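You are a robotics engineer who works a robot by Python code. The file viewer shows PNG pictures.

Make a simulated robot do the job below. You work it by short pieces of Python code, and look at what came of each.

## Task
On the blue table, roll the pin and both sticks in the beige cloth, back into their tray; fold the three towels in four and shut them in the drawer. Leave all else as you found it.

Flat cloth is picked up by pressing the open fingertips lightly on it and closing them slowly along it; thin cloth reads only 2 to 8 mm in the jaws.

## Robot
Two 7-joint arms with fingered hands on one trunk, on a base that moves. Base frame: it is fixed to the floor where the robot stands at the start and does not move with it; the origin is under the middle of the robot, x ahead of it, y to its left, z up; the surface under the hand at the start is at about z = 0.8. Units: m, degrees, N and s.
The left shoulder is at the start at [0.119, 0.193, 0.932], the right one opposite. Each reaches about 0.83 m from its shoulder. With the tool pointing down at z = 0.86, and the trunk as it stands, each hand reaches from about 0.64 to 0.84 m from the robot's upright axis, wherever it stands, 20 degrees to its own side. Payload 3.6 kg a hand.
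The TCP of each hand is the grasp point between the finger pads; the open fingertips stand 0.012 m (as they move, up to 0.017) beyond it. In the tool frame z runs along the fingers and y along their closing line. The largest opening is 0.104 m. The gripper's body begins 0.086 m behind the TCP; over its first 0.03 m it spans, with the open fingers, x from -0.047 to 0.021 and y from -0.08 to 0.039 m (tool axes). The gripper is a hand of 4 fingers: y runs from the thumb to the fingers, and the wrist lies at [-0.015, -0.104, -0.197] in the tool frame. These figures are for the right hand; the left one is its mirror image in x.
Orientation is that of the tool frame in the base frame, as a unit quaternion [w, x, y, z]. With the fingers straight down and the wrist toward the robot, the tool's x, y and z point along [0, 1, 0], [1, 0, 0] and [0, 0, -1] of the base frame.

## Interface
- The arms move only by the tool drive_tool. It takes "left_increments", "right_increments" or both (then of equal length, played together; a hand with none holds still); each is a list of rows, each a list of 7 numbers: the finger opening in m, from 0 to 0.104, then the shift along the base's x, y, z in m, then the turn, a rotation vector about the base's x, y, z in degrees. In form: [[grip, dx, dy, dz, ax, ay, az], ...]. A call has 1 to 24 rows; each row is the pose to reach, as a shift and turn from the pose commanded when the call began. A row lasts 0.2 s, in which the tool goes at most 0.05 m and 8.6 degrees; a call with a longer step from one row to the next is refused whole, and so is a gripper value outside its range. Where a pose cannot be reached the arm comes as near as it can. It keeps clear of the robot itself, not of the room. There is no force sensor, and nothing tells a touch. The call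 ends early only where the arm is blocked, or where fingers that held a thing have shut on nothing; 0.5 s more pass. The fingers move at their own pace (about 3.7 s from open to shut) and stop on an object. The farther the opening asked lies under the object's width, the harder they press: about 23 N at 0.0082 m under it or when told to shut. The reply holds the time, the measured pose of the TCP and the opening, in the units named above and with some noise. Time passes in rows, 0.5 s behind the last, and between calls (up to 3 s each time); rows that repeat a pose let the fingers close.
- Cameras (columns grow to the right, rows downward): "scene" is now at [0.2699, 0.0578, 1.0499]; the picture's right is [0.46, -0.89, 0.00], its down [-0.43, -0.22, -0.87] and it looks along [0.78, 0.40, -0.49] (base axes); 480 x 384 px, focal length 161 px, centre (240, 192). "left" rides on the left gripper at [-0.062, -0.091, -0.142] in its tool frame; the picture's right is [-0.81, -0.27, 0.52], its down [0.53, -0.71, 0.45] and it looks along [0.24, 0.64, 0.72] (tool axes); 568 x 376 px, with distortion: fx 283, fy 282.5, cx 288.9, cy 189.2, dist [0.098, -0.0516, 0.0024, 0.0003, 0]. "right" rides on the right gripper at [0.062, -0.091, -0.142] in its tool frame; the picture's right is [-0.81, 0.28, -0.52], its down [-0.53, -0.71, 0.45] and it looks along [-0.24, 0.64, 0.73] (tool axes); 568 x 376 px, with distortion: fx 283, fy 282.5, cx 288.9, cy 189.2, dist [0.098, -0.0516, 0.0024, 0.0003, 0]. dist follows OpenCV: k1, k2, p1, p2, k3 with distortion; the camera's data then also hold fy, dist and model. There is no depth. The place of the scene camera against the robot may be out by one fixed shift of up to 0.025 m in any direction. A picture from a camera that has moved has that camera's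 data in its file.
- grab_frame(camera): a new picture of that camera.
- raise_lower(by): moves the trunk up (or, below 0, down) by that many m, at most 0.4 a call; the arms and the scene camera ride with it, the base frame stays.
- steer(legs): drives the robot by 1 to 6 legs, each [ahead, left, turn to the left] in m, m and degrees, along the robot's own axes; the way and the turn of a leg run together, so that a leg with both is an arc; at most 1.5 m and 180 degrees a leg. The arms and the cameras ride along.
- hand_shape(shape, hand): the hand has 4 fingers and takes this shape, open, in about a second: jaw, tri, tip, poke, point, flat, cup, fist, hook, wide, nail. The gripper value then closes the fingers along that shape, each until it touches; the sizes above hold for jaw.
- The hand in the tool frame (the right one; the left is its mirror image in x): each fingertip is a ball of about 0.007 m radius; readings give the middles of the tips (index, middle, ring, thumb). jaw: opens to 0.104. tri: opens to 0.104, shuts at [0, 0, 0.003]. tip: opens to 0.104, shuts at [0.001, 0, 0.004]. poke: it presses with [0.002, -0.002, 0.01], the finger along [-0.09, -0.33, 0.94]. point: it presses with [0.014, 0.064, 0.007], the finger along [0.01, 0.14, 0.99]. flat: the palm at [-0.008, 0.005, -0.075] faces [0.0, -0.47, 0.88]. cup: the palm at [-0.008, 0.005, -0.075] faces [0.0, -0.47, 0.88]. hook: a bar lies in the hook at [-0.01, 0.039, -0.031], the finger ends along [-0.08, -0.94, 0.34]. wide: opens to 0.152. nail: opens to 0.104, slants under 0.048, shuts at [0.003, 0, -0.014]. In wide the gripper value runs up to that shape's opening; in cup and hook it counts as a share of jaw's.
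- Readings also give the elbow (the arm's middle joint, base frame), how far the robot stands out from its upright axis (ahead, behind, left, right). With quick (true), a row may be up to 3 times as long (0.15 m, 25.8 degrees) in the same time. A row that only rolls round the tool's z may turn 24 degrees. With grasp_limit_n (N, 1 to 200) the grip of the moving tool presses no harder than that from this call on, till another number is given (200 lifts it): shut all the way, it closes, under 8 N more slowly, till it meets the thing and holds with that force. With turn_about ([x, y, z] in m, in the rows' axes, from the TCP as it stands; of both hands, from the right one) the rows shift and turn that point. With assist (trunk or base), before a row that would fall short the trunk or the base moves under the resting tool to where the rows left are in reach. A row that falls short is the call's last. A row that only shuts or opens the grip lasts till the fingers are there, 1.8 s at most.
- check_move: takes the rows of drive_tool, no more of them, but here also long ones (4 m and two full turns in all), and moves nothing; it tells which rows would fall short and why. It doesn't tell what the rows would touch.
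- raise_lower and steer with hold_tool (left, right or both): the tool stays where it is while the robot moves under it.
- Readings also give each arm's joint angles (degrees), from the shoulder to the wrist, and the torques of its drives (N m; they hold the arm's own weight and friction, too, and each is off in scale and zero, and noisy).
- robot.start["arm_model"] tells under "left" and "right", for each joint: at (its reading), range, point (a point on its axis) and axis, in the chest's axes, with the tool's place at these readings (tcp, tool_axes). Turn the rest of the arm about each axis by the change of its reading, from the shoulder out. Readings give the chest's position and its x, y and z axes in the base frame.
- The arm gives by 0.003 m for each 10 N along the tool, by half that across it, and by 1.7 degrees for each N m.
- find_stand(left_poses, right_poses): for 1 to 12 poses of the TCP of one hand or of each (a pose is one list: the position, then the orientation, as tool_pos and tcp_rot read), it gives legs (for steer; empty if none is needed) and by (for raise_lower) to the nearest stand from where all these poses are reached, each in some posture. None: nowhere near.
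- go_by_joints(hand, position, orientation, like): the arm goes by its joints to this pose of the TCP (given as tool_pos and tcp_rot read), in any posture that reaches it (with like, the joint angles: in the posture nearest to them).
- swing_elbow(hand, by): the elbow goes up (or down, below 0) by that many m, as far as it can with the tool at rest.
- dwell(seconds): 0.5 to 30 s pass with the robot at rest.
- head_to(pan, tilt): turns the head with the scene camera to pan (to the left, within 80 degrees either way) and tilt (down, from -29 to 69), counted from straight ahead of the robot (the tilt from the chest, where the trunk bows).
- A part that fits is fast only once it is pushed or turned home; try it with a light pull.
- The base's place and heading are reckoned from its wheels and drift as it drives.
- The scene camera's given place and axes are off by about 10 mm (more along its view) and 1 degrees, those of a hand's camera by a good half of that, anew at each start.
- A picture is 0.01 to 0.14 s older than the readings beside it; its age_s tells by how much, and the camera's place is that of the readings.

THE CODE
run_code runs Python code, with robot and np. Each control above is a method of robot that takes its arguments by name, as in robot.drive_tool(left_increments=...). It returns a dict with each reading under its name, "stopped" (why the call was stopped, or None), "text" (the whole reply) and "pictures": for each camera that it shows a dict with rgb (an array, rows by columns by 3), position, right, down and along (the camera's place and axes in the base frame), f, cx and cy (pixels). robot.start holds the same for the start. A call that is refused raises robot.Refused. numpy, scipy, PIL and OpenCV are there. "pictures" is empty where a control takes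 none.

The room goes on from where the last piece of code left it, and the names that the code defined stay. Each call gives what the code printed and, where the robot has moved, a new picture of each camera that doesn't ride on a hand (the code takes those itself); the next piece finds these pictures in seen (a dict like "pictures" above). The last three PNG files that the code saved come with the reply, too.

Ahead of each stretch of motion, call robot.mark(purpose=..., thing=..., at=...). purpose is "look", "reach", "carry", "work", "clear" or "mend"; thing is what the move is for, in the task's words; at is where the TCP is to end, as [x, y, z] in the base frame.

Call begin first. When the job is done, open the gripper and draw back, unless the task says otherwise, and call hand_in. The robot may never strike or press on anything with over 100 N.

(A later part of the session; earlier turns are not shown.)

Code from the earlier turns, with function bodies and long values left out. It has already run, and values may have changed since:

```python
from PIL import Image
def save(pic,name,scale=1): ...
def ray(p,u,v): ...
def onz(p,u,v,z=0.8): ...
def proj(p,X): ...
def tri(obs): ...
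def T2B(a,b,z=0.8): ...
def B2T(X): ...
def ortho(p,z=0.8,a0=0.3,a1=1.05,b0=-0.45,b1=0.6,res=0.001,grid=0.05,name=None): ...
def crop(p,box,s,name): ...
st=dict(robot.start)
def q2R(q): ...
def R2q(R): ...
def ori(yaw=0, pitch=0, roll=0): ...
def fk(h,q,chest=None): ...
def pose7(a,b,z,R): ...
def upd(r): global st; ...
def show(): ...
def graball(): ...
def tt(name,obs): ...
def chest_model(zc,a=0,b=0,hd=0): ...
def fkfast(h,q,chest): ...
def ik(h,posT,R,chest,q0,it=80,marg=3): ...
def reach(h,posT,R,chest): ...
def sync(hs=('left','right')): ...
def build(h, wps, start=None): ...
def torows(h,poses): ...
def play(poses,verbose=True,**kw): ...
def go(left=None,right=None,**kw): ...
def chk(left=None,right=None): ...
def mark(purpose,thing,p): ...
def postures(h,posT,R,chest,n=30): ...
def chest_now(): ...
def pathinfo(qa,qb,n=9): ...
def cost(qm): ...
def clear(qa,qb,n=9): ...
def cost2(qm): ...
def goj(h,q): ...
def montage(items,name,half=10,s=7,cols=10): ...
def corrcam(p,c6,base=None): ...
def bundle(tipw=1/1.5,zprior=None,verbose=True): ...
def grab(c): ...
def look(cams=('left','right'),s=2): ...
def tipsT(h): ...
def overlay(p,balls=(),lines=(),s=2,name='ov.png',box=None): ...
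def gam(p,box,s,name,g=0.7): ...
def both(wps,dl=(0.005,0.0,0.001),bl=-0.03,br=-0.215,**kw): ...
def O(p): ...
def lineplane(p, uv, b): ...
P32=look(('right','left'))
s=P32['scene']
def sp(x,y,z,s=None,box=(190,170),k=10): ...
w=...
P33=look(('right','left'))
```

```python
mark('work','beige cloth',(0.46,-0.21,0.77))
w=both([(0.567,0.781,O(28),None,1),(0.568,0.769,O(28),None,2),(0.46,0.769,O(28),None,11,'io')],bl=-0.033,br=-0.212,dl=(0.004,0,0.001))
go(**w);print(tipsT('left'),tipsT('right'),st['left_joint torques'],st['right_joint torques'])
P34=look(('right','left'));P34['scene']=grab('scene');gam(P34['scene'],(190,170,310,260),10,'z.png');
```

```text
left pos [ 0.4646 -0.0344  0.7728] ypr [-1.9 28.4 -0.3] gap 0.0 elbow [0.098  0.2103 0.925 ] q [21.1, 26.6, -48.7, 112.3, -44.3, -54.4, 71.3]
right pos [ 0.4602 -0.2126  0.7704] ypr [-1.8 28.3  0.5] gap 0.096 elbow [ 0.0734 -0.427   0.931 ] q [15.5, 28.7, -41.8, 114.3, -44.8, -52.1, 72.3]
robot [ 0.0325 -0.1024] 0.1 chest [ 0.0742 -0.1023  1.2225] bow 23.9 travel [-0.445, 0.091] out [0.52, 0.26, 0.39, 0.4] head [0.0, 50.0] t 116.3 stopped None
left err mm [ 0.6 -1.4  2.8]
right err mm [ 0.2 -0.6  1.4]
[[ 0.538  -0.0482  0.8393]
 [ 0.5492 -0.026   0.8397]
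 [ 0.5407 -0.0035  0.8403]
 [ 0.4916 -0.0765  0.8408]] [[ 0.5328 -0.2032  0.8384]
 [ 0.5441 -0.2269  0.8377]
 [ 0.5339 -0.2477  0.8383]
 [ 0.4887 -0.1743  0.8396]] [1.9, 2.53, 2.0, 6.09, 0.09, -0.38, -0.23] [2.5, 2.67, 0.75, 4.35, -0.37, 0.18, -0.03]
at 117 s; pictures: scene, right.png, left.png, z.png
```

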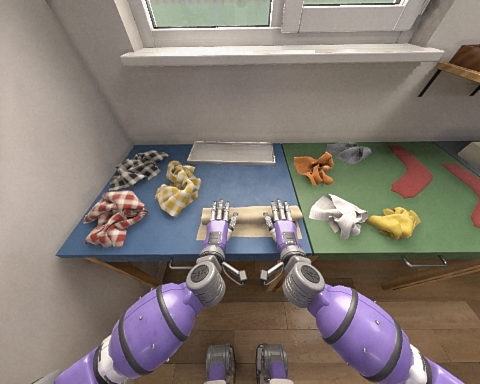

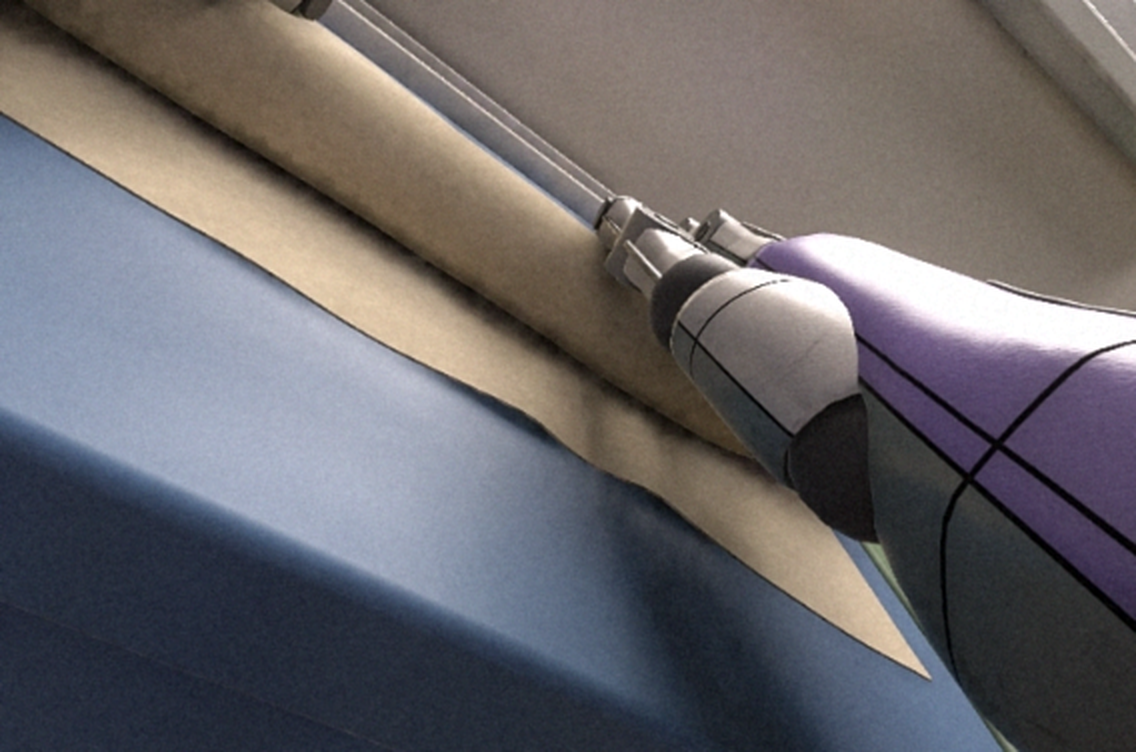

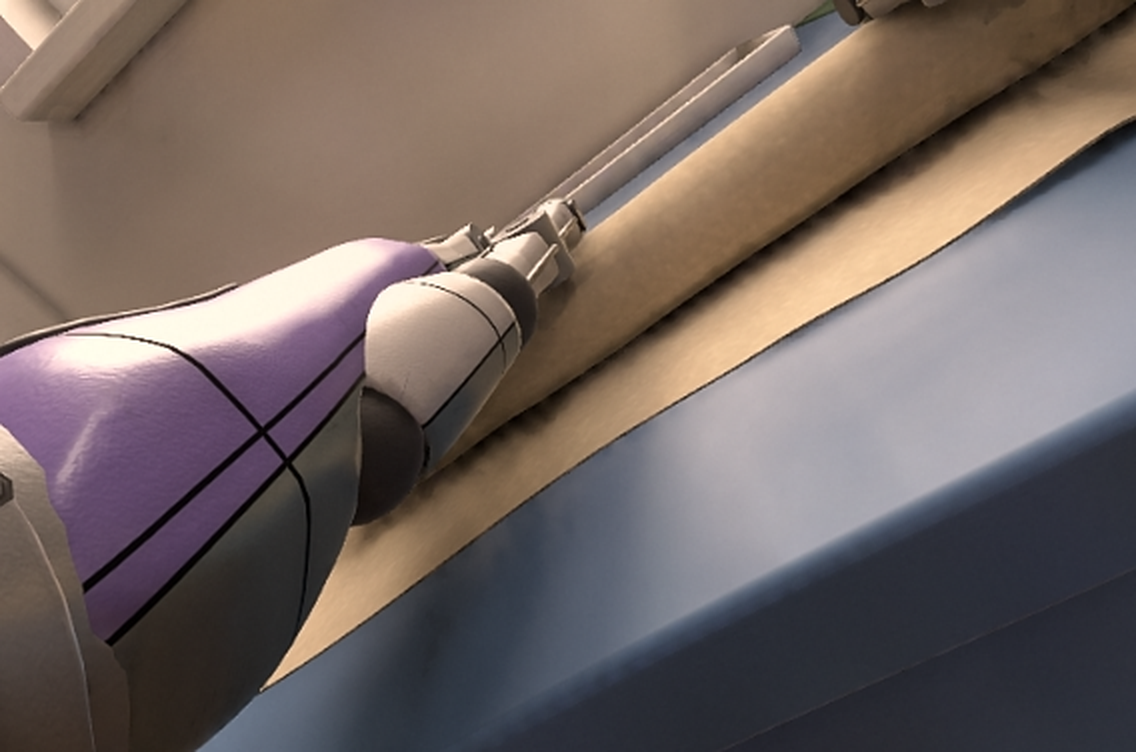

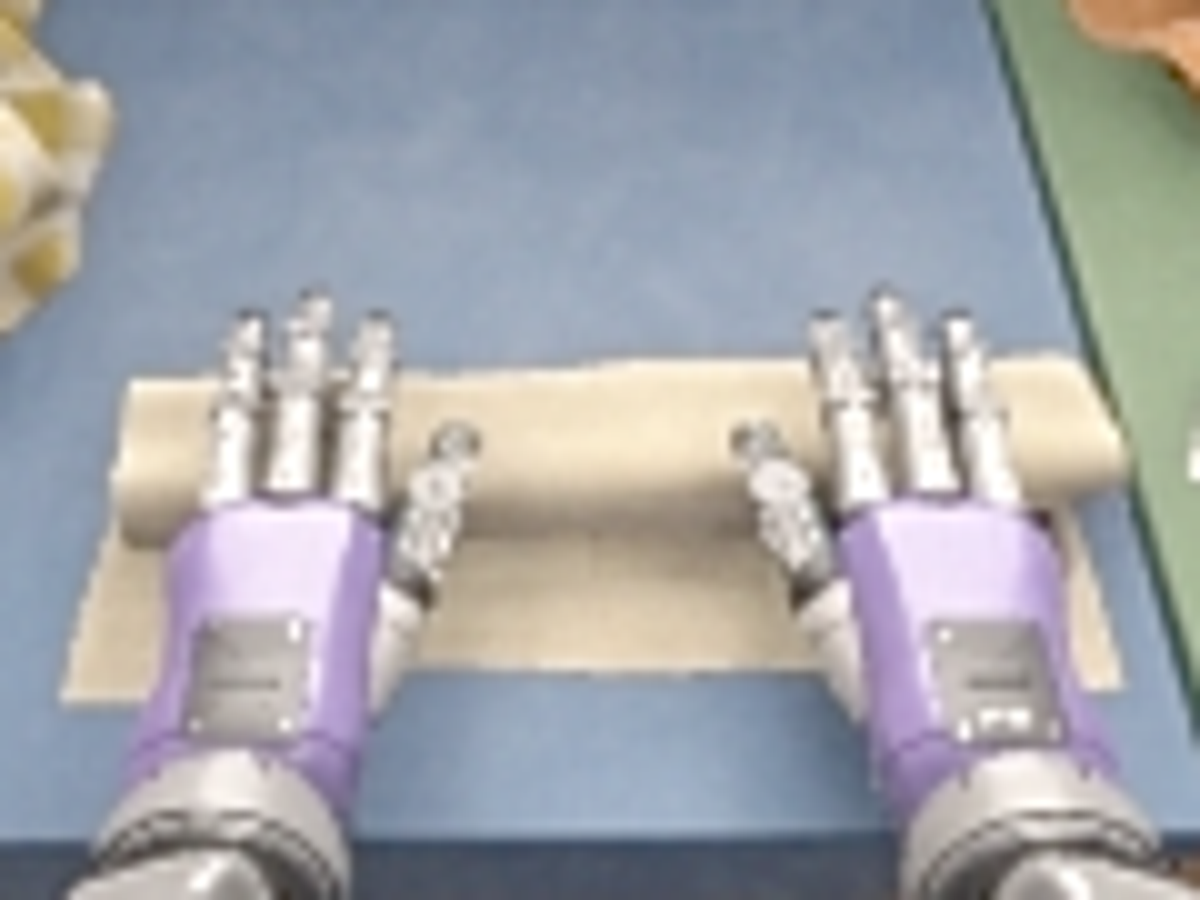

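```python
s=P34['scene'];print('rear L/R',sp(128,380,0.825,s),sp(1075,355,0.825,s),'front',sp(125,545,0.808,s),sp(620,535,0.808,s))
mark('work','beige cloth',(0.368,-0.21,0.77))
w=both([(0.368,0.769,O(28),None,10,'io')],bl=-0.032,br=-0.210,dl=(0.004,0,0.001))
chk(**w);go(**w);print(tipsT('left'),tipsT('right'),st['left_joint torques'],st['right_joint torques'])
P35=look(('right','left'));P35['scene']=grab('scene');gam(P35['scene'],(190,190,310,280),10,'z.png');
```

```text
rear L/R [0.532 0.04  0.825] [ 0.532 -0.296  0.825] front [0.476 0.037 0.808] [ 0.475 -0.131  0.808]
every row is in reach
left fingertips at the last pose, as now bent (base frame): [[0.423, 0.145, 0.836], [0.425, 0.171, 0.837], [0.407, 0.188, 0.837], [0.392, 0.102, 0.838]]
right fingertips at the last pose, as now bent (base frame): [[0.485, 0.004, 0.836], [0.504, -0.011, 0.836], [0.505, -0.036, 0.836], [0.433, 0.013, 0.837]]
left pos [ 0.3717 -0.0323  0.7714] ypr [-1.9 28.4  0.3] gap 0.0 elbow [0.0318 0.229  0.94  ] q [7.7, 30.5, -52.1, 120.8, -58.2, -57.8, 77.1]
right pos [ 0.3681 -0.2103  0.769 ] ypr [-1.9 28.2  0.2] gap 0.096 elbow [ 0.0085 -0.4431  0.952 ] q [1.7, 32.2, -45.0, 122.3, -59.1, -55.4, 79.7]
robot [ 0.0325 -0.1024] 0.1 chest [ 0.0747 -0.1022  1.2223] bow 23.9 travel [-0.445, 0.091] out [0.43, 0.26, 0.4, 0.42] head [0.0, 50.0] t 119.6 stopped None
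left err mm [-0.3 -0.3  1.4]
right err mm [ 0.1 -0.3  0. ]
[[ 0.4438 -0.0471  0.8413]
 [ 0.4562 -0.0246  0.8385]
 [ 0.447  -0.0021  0.8409]
 [ 0.3973 -0.0745  0.8398]] [[ 0.4418 -0.2018  0.8362]
 [ 0.4528 -0.2235  0.8375]
 [ 0.4414 -0.2448  0.835 ]
 [ 0.3969 -0.1716  0.8379]] [-0.5, 3.13, 1.19, 7.87, -0.1, -0.13, 0.15] [0.22, 2.05, -0.01, 5.61, -0.5, 0.13, 0.04]
at 120 s; pictures: scene, right.png, left.png, z.png
```

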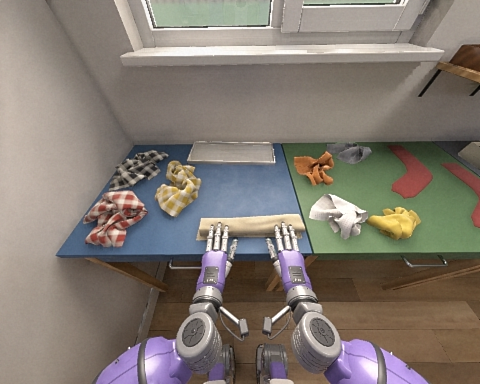

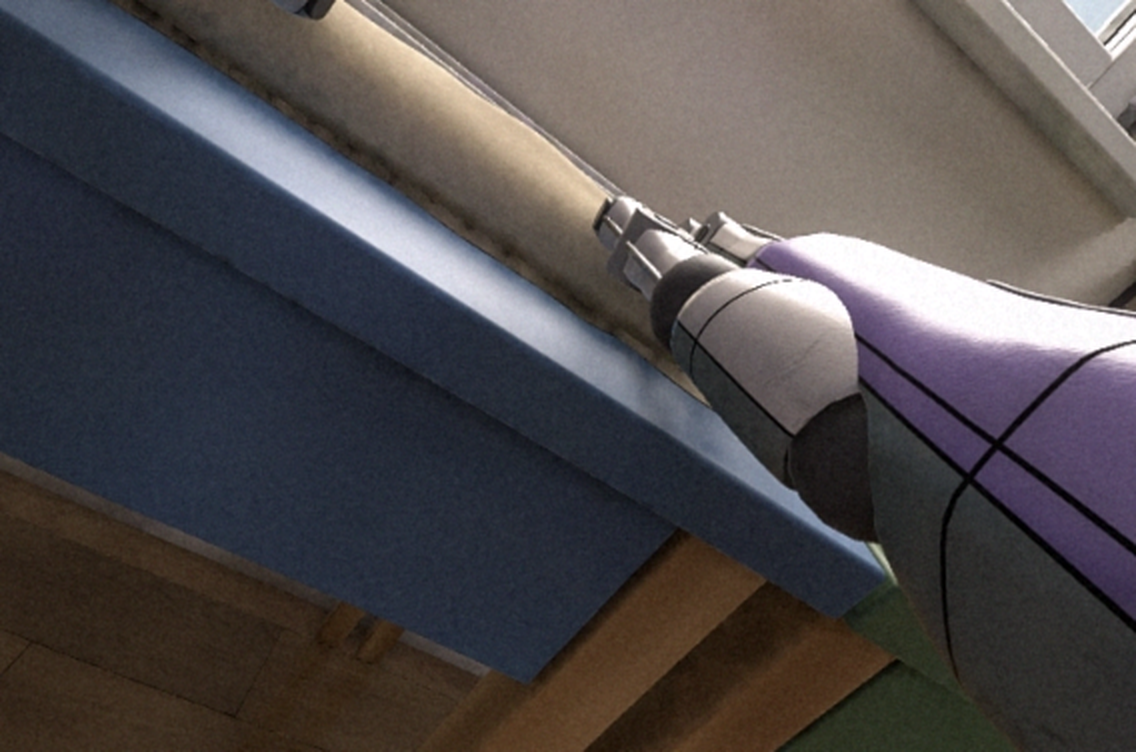

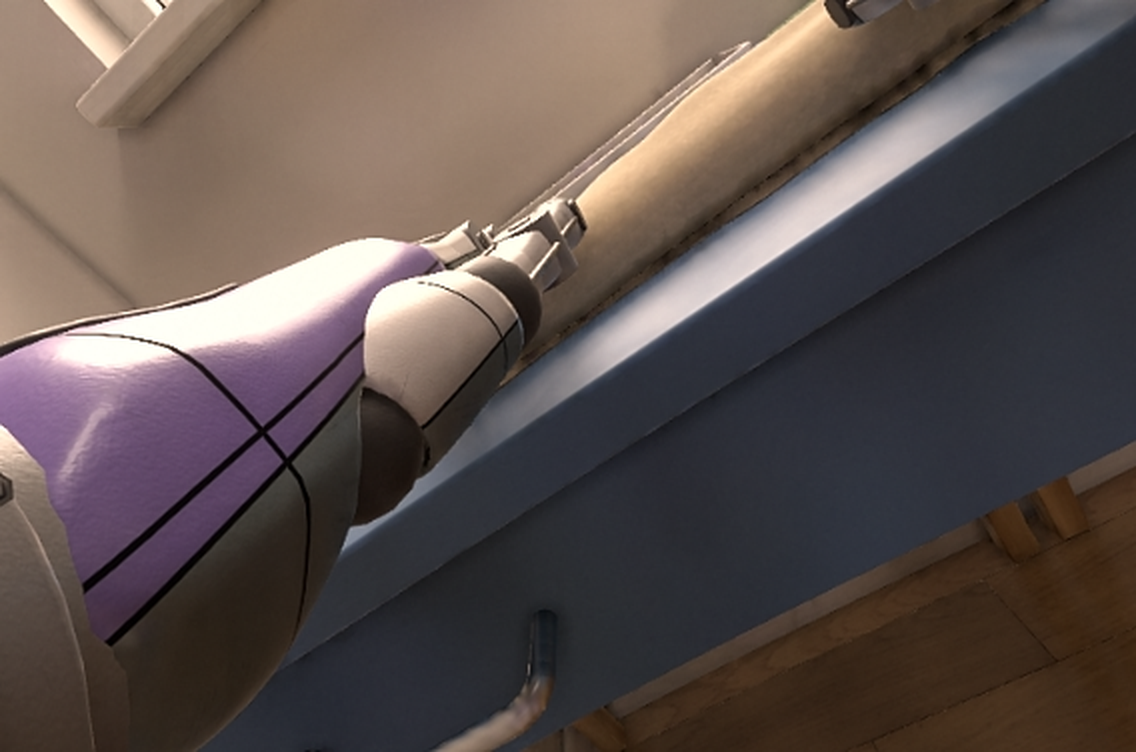

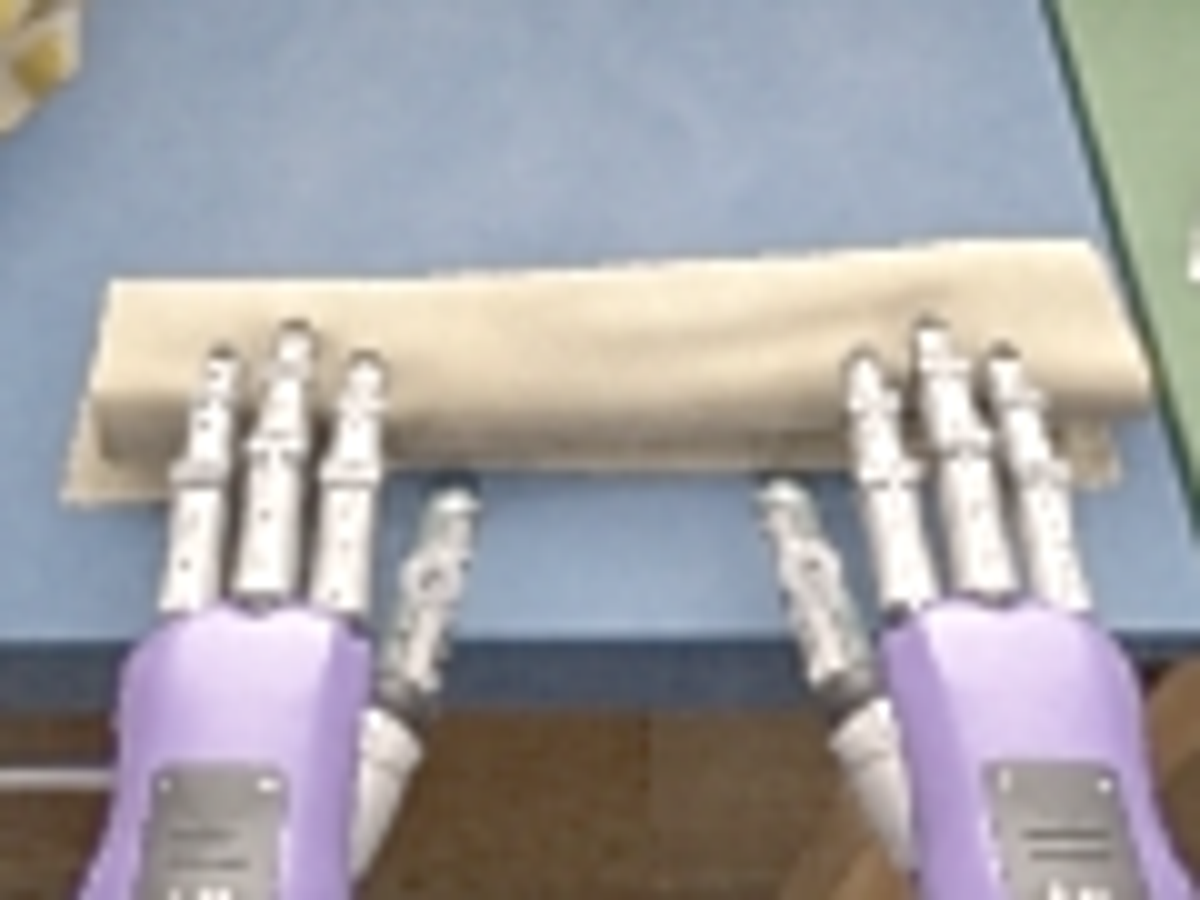

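```python
mark('reach','the roll',(0.465,-0.212,0.87))
w=both([(0.37,0.80,O(28),None,2,'i'),(0.42,0.855,O(14),None,3),(0.462,0.875,O(0),None,3,'o')],bl=-0.032,br=-0.212,dl=(0.0,0,0.001))
go(**w,verbose=False)
for hh in ['left','right']: r=upd(robot.hand_shape(shape='jaw',hand=hh))
show()
P36=look(('right','left'));P36['scene']=grab('scene');gam(P36['scene'],(190,190,310,280),10,'z.png');
```

```text
left pos [ 0.4618 -0.0323  0.8762] ypr [-2.2  0.3  0.3] gap 0.0954 elbow [0.1912 0.1734 0.929 ] q [38.4, 18.6, -36.7, 127.7, 1.1, -97.9, 38.8]
right pos [ 0.462  -0.2128  0.875 ] ypr [-1.9  0.2 -0.1] gap 0.0998 elbow [ 0.178  -0.4063  0.934 ] q [35.9, 23.7, -32.1, 129.9, 3.7, -97.0, 40.8]
robot [ 0.0325 -0.1024] 0.1 chest [ 0.0748 -0.1022  1.2226] bow 23.9 travel [-0.445, 0.091] out [0.5, 0.26, 0.35, 0.38] head [0.0, 50.0] t 124.4 stopped None
at 126 s; pictures: scene, right.png, left.png, z.png
```

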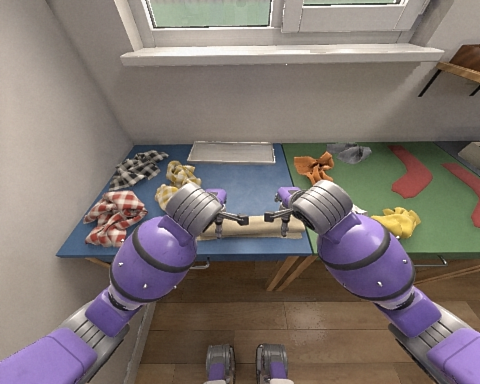

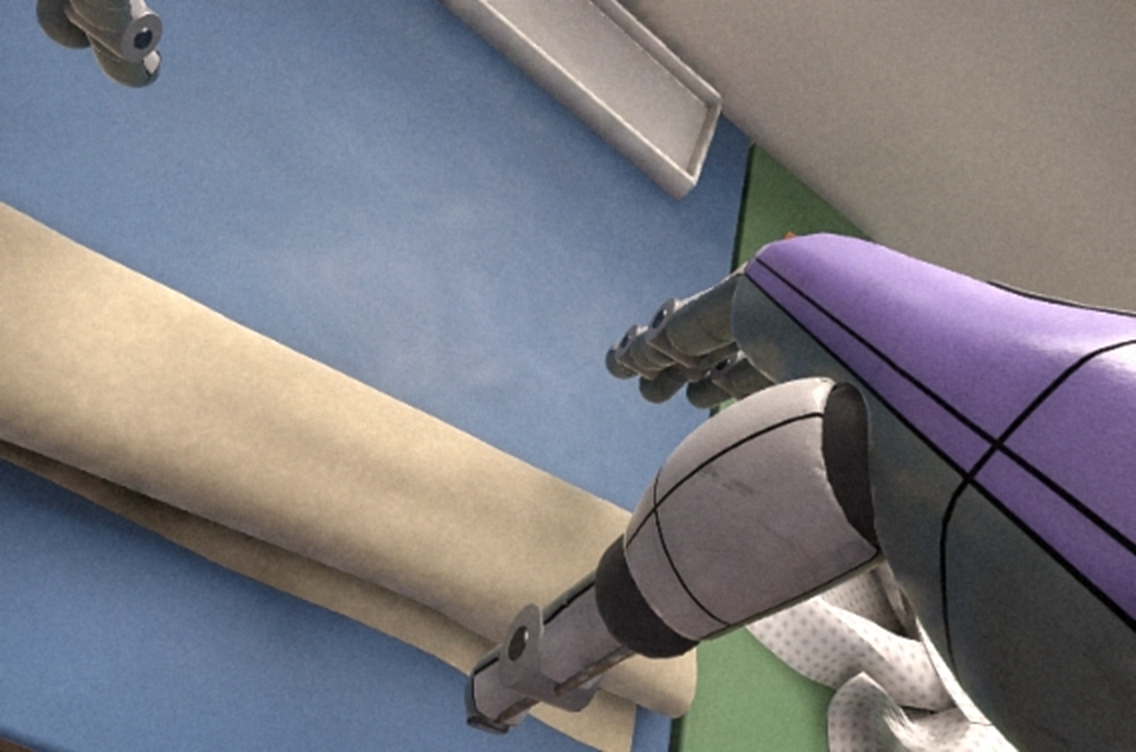

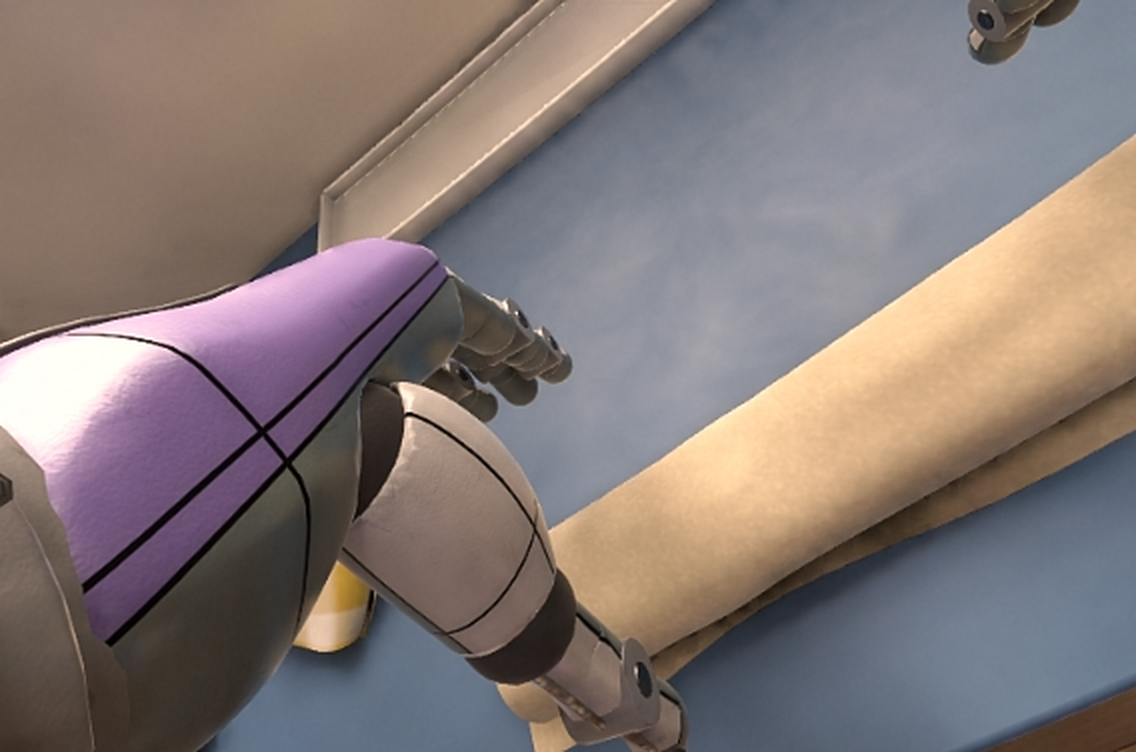

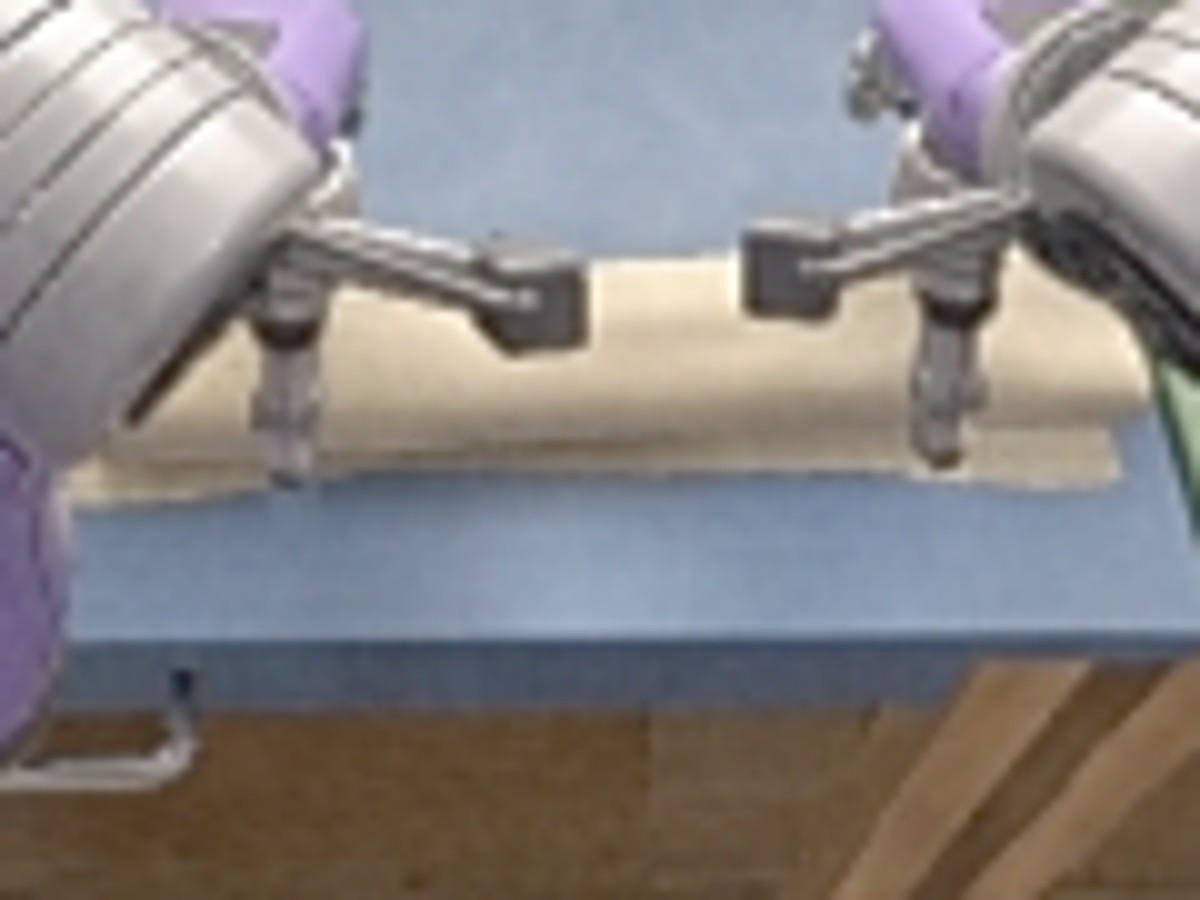

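```python
a=ortho(P36['left'],z=0.82,a0=0.38,a1=0.56,b0=-0.36,b1=0.1,res=0.0004,grid=0.02)
b=ortho(P36['right'],z=0.82,a0=0.38,a1=0.56,b0=-0.36,b1=0.1,res=0.0004,grid=0.02)
c=ortho(P36['scene'],z=0.82,a0=0.38,a1=0.56,b0=-0.36,b1=0.1,res=0.0004,grid=0.02)
Image.fromarray(np.vstack([a,b,c])).save('o.png')
print(B2T(P36['left']['position']),B2T(P36['right']['position']),B2T(P36['scene']['position']))
print('tray',B2T(onz(P36['right'],692/2,183/2,0.82)),B2T(onz(P36['right'],722/2,97/2,0.82)),B2T(onz(P36['left'],321/2,191/2,0.82)))
```

```text
[ 0.375 -0.093  1.02 ] [ 0.3813 -0.1435  1.0112] [ 0.2043 -0.0936  1.2946]
tray [ 0.7717 -0.2518  0.82  ] [ 0.9329 -0.2623  0.82  ] [0.9662 0.1404 0.82  ]
at 126 s; pictures: o.png
```

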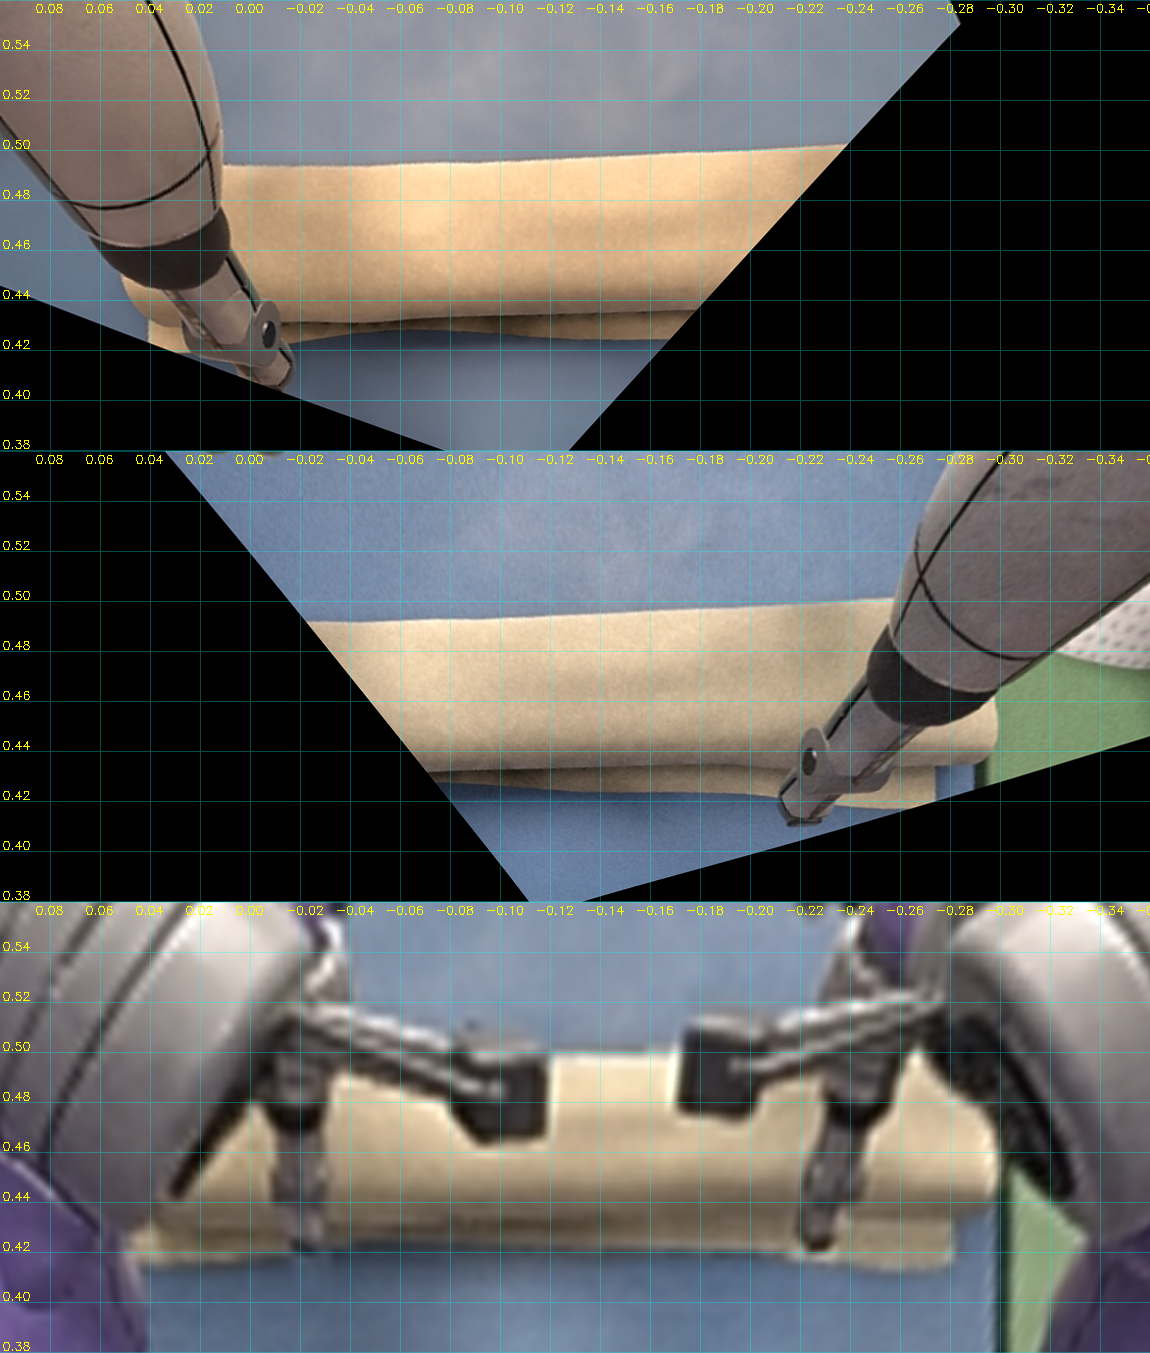

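```python
R1_=ori(yaw=1.5)
mark('reach','the roll',(0.468,-0.212,0.8155))
go(left=[((0.463,-0.034,0.817),R1_,0.084,5,'io')],right=[((0.468,-0.212,0.8155),R1_,0.084,5,'io')],verbose=False)
go(left=[(None,None,0.015,1),(None,None,0.015,1)],right=[(None,None,0.015,1),(None,None,0.015,1)],grasp_limit_n=14)
print(tipsT('left'),tipsT('right'))
P37=look(('right','left'))
```

```text
left pos [ 0.4647 -0.035   0.8179] ypr [1.1 0.4 0.1] gap 0.031 elbow [0.167  0.1737 0.921 ] q [33.8, 18.8, -39.1, 120.1, -4.5, -87.9, 43.6]
right pos [ 0.4675 -0.2122  0.8139] ypr [ 1.7  0.1 -0.1] gap 0.032 elbow [ 0.1554 -0.4145  0.931 ] q [31.4, 25.5, -33.5, 121.7, 3.0, -83.0, 39.4]
robot [ 0.0326 -0.1025] 0.1 chest [ 0.0753 -0.1023  1.2223] bow 23.9 travel [-0.445, 0.091] out [0.49, 0.26, 0.35, 0.38] head [0.0, 50.0] t 129.3 stopped None
left err mm [ 1.7 -1.   0.9]
right err mm [-0.5 -0.2 -1.6]
[[ 0.4854 -0.0394  0.8141]
 [ 0.486  -0.0236  0.814 ]
 [ 0.4873 -0.007   0.8174]
 [ 0.436  -0.0348  0.8144]] [[ 0.4877 -0.206   0.8099]
 [ 0.4883 -0.2226  0.8093]
 [ 0.4902 -0.2384  0.8133]
 [ 0.4378 -0.2131  0.8115]]
at 130 s; pictures: scene, right.png, left.png
```

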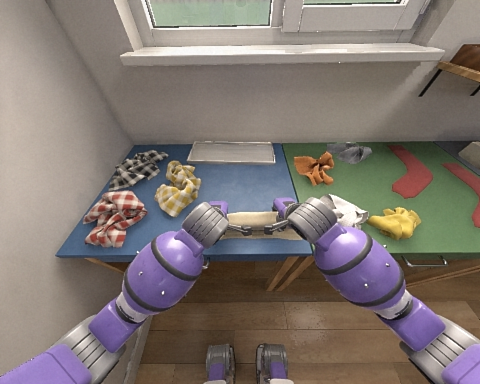

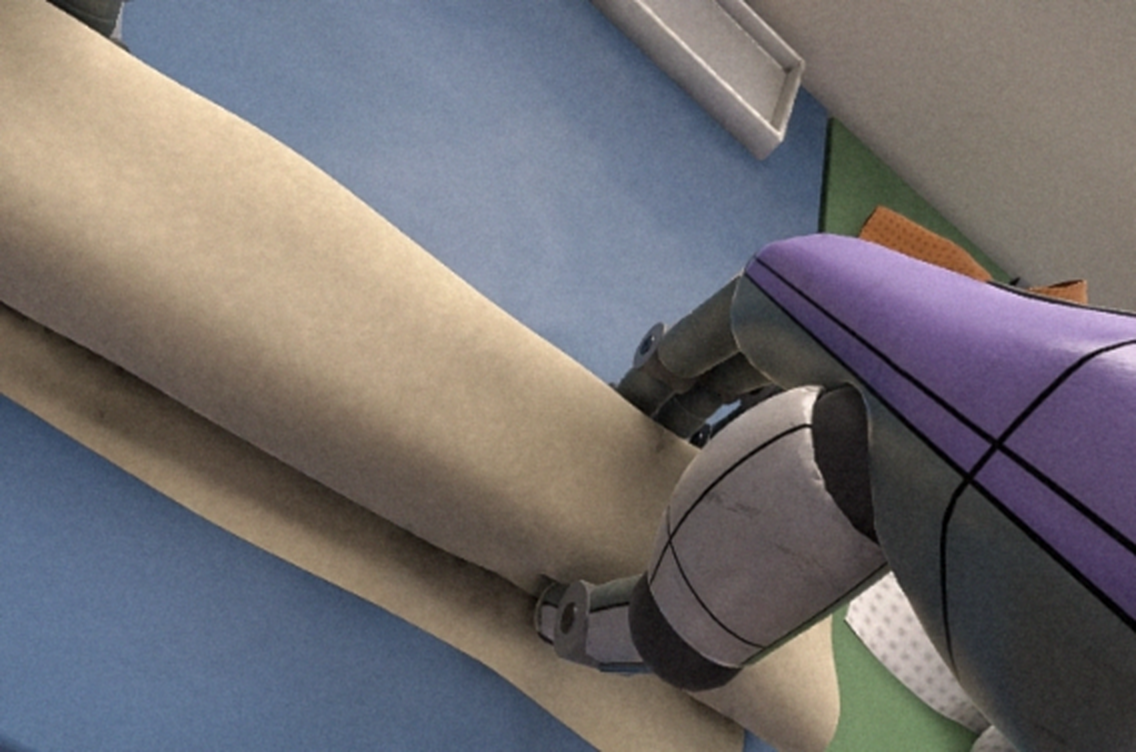

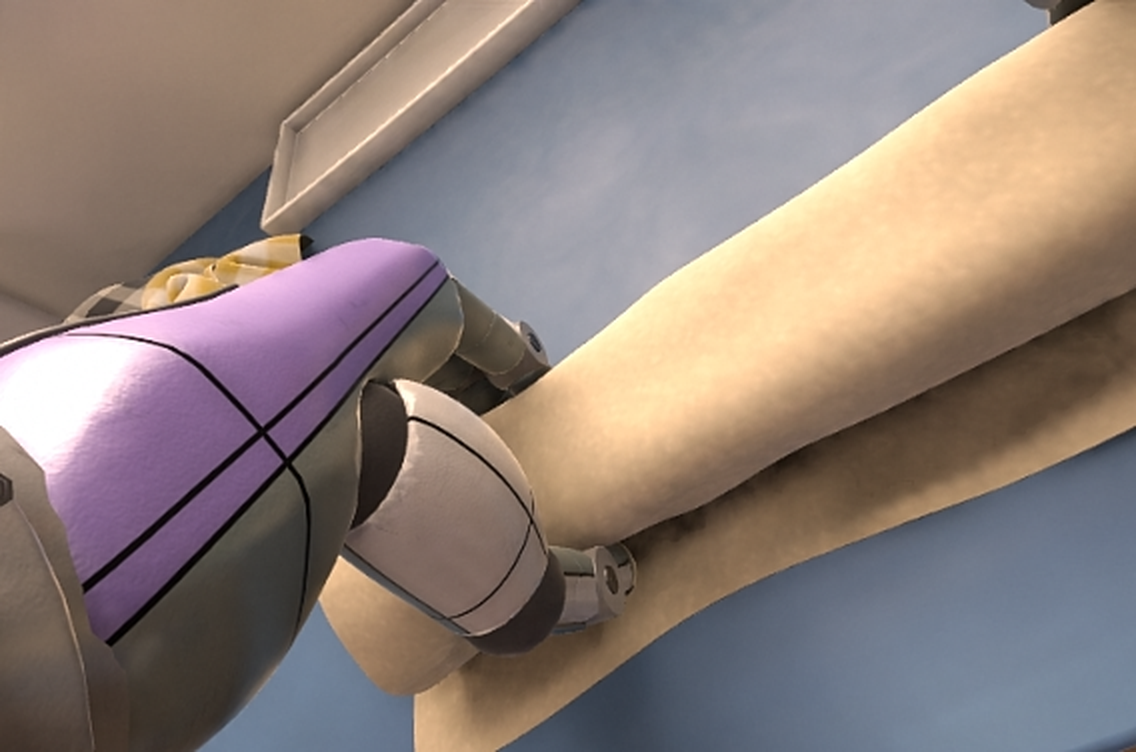

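```python
mark('carry','the roll',(0.88,-0.143,0.82))
R0_=ori(yaw=0)
go(left=[((0.475,-0.034,0.84),R1_,None,3,'i'),((0.60,-0.034,0.875),R0_,None,6,'o')],right=[((0.48,-0.212,0.838),R1_,None,3,'i'),((0.60,-0.212,0.873),R0_,None,6,'o')])
P38=look(('right','left'));P38['scene']=grab('scene');gam(P38['scene'],(190,150,310,240),10,'z.png');
```

```text
left pos [ 0.6013 -0.0344  0.8748] ypr [ 0.1 -0.2  0.3] gap 0.0288 elbow [0.2781 0.1373 0.967 ] q [56.1, 11.5, -33.5, 96.8, 6.8, -86.7, 34.0]
right pos [ 0.6015 -0.2131  0.8728] ypr [ 0.4 -0.1  0.2] gap 0.0275 elbow [ 0.2688 -0.3747  0.968 ] q [54.4, 17.6, -30.5, 99.2, 12.1, -84.4, 31.7]
robot [ 0.0326 -0.1025] 0.1 chest [ 0.0756 -0.1022  1.2232] bow 23.9 travel [-0.445, 0.091] out [0.62, 0.26, 0.31, 0.34] head [0.0, 50.0] t 132.9 stopped None
left err mm [ 1.3 -0.4 -0.2]
right err mm [ 1.5 -1.1 -0.2]
at 134 s; pictures: scene, right.png, left.png, z.png
```

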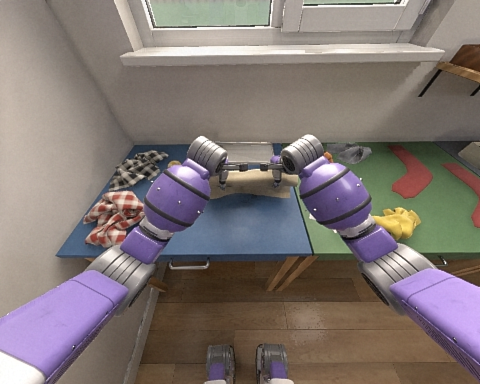

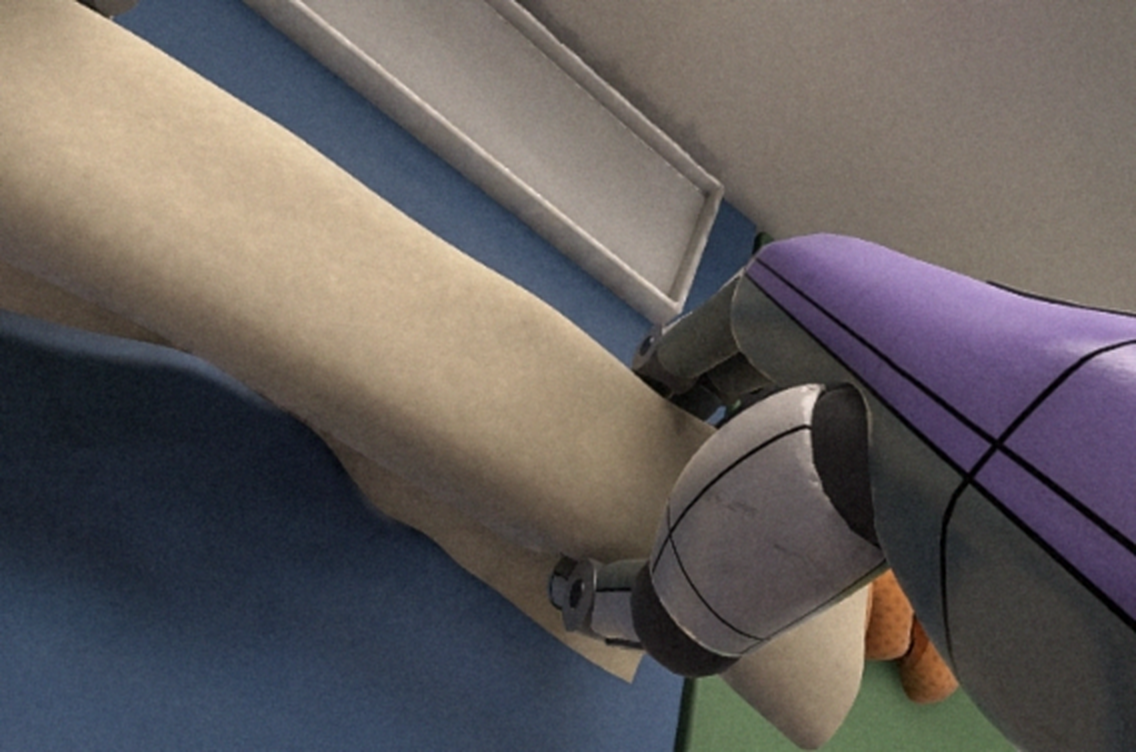

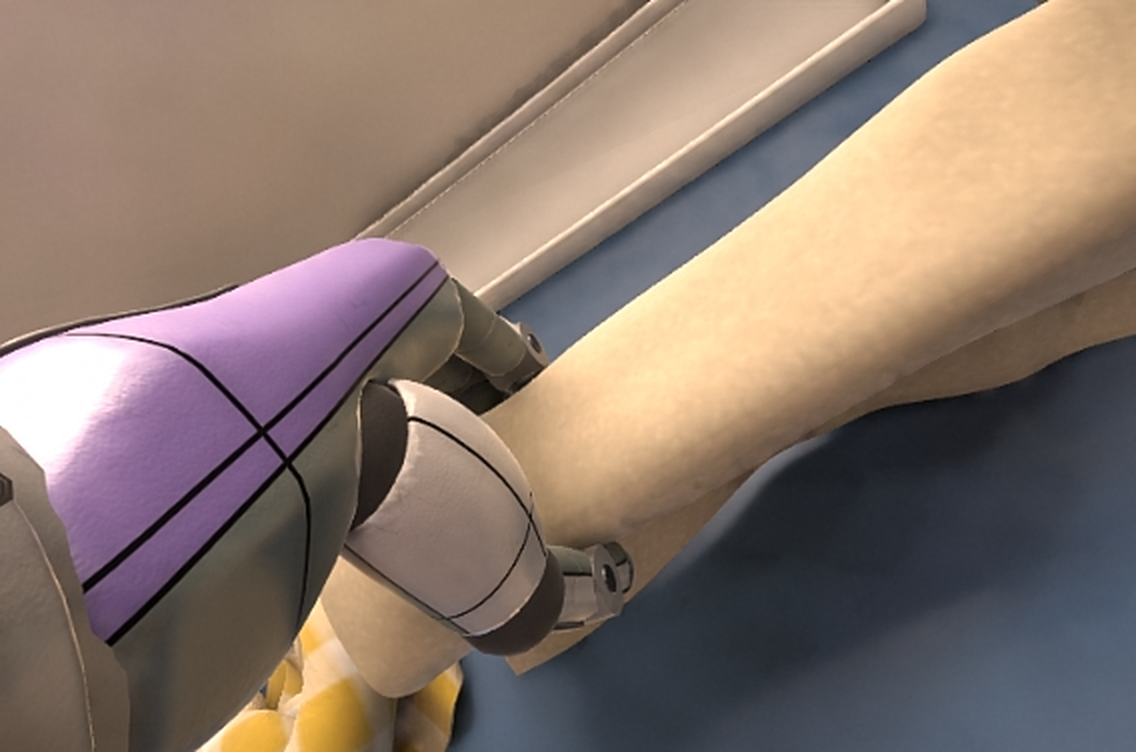

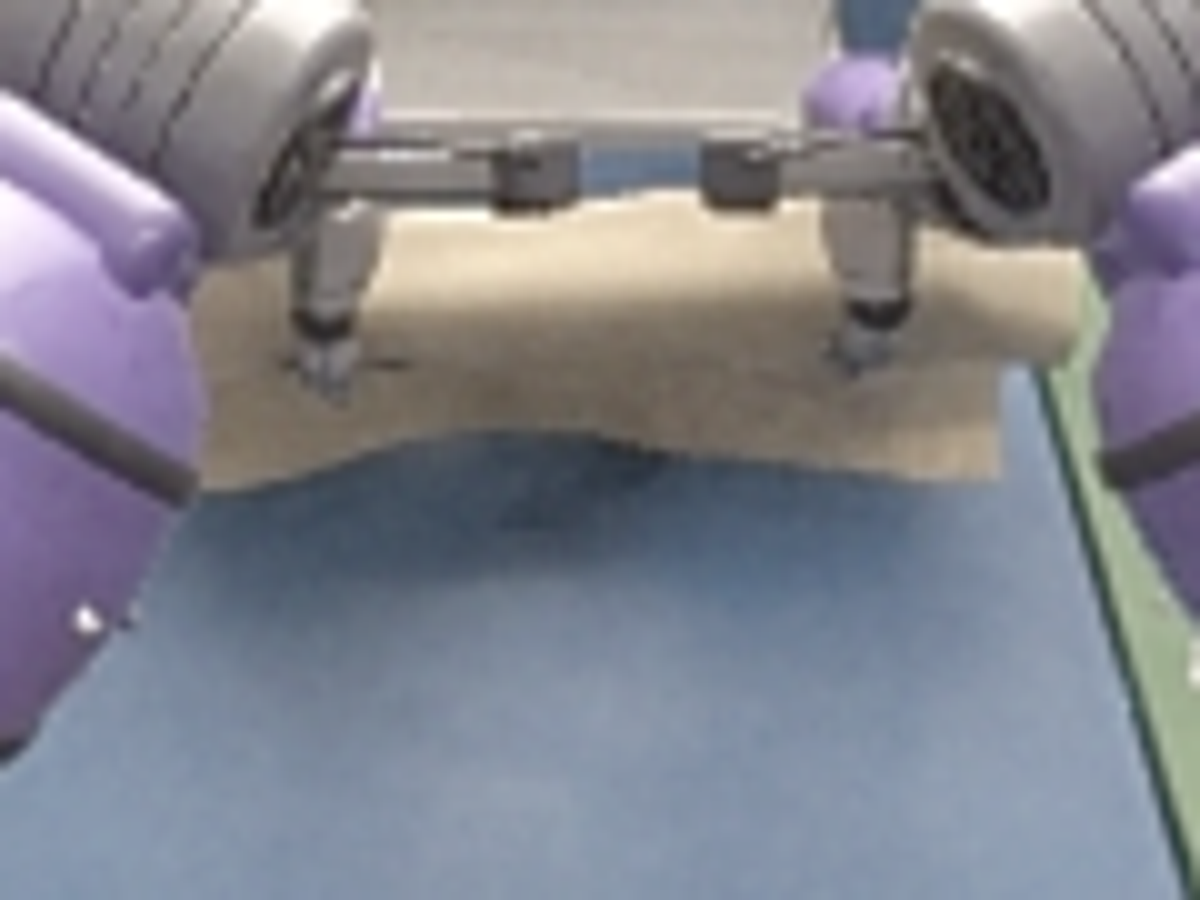

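```python
go(left=[((0.61,-0.034,0.91),R0_,None,3,'io')],right=[((0.61,-0.212,0.908),R0_,None,3,'io')],verbose=False)
r=upd(robot.steer(legs=[[0.03,0.122,0]],hold_tool='both'));show()
r=upd(robot.steer(legs=[[0.18,0,0]]));show();sync()
P39=look(('right','left','scene'))
```

```text
left pos [ 0.6145 -0.0307  0.9094] ypr [ 0.2 -0.2  0.1] gap 0.024 elbow [0.3381 0.1855 0.989 ] q [63.6, -1.7, -44.4, 91.0, 0.7, -94.4, 44.4]
right pos [ 0.6143 -0.2099  0.9081] ypr [ 0.2 -0.1  0.4] gap 0.0221 elbow [ 0.2663 -0.3305  0.986 ] q [49.7, 32.4, -17.6, 107.2, 26.6, -85.2, 24.0]
robot [0.0645 0.023 ] 0.3 chest [0.107  0.0215 1.2231] bow 23.9 travel [-0.445, 0.091] out [0.6, 0.26, 0.26, 0.43] head [0.0, 50.0] t 142.3 stopped None
left pos [ 0.7947 -0.029   0.9097] ypr [ 0.2 -0.5  0.1] gap 0.024 elbow [0.5184 0.1865 0.991 ] q [64.0, -1.8, -44.1, 90.4, 1.1, -94.3, 44.2]
right pos [ 0.7938 -0.2084  0.9089] ypr [ 0.1 -0.2  0.4] gap 0.0218 elbow [ 0.447  -0.3287  0.987 ] q [50.1, 32.3, -17.7, 106.8, 26.8, -85.4, 24.0]
robot [0.243  0.0255] 0.2 chest [0.285  0.023  1.2231] bow 23.9 travel [-0.445, 0.091] out [0.61, 0.26, 0.26, 0.43] head [0.0, 50.0] t 149.1 stopped None
at 151 s; pictures: scene, right.png, left.png, scene.png
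```

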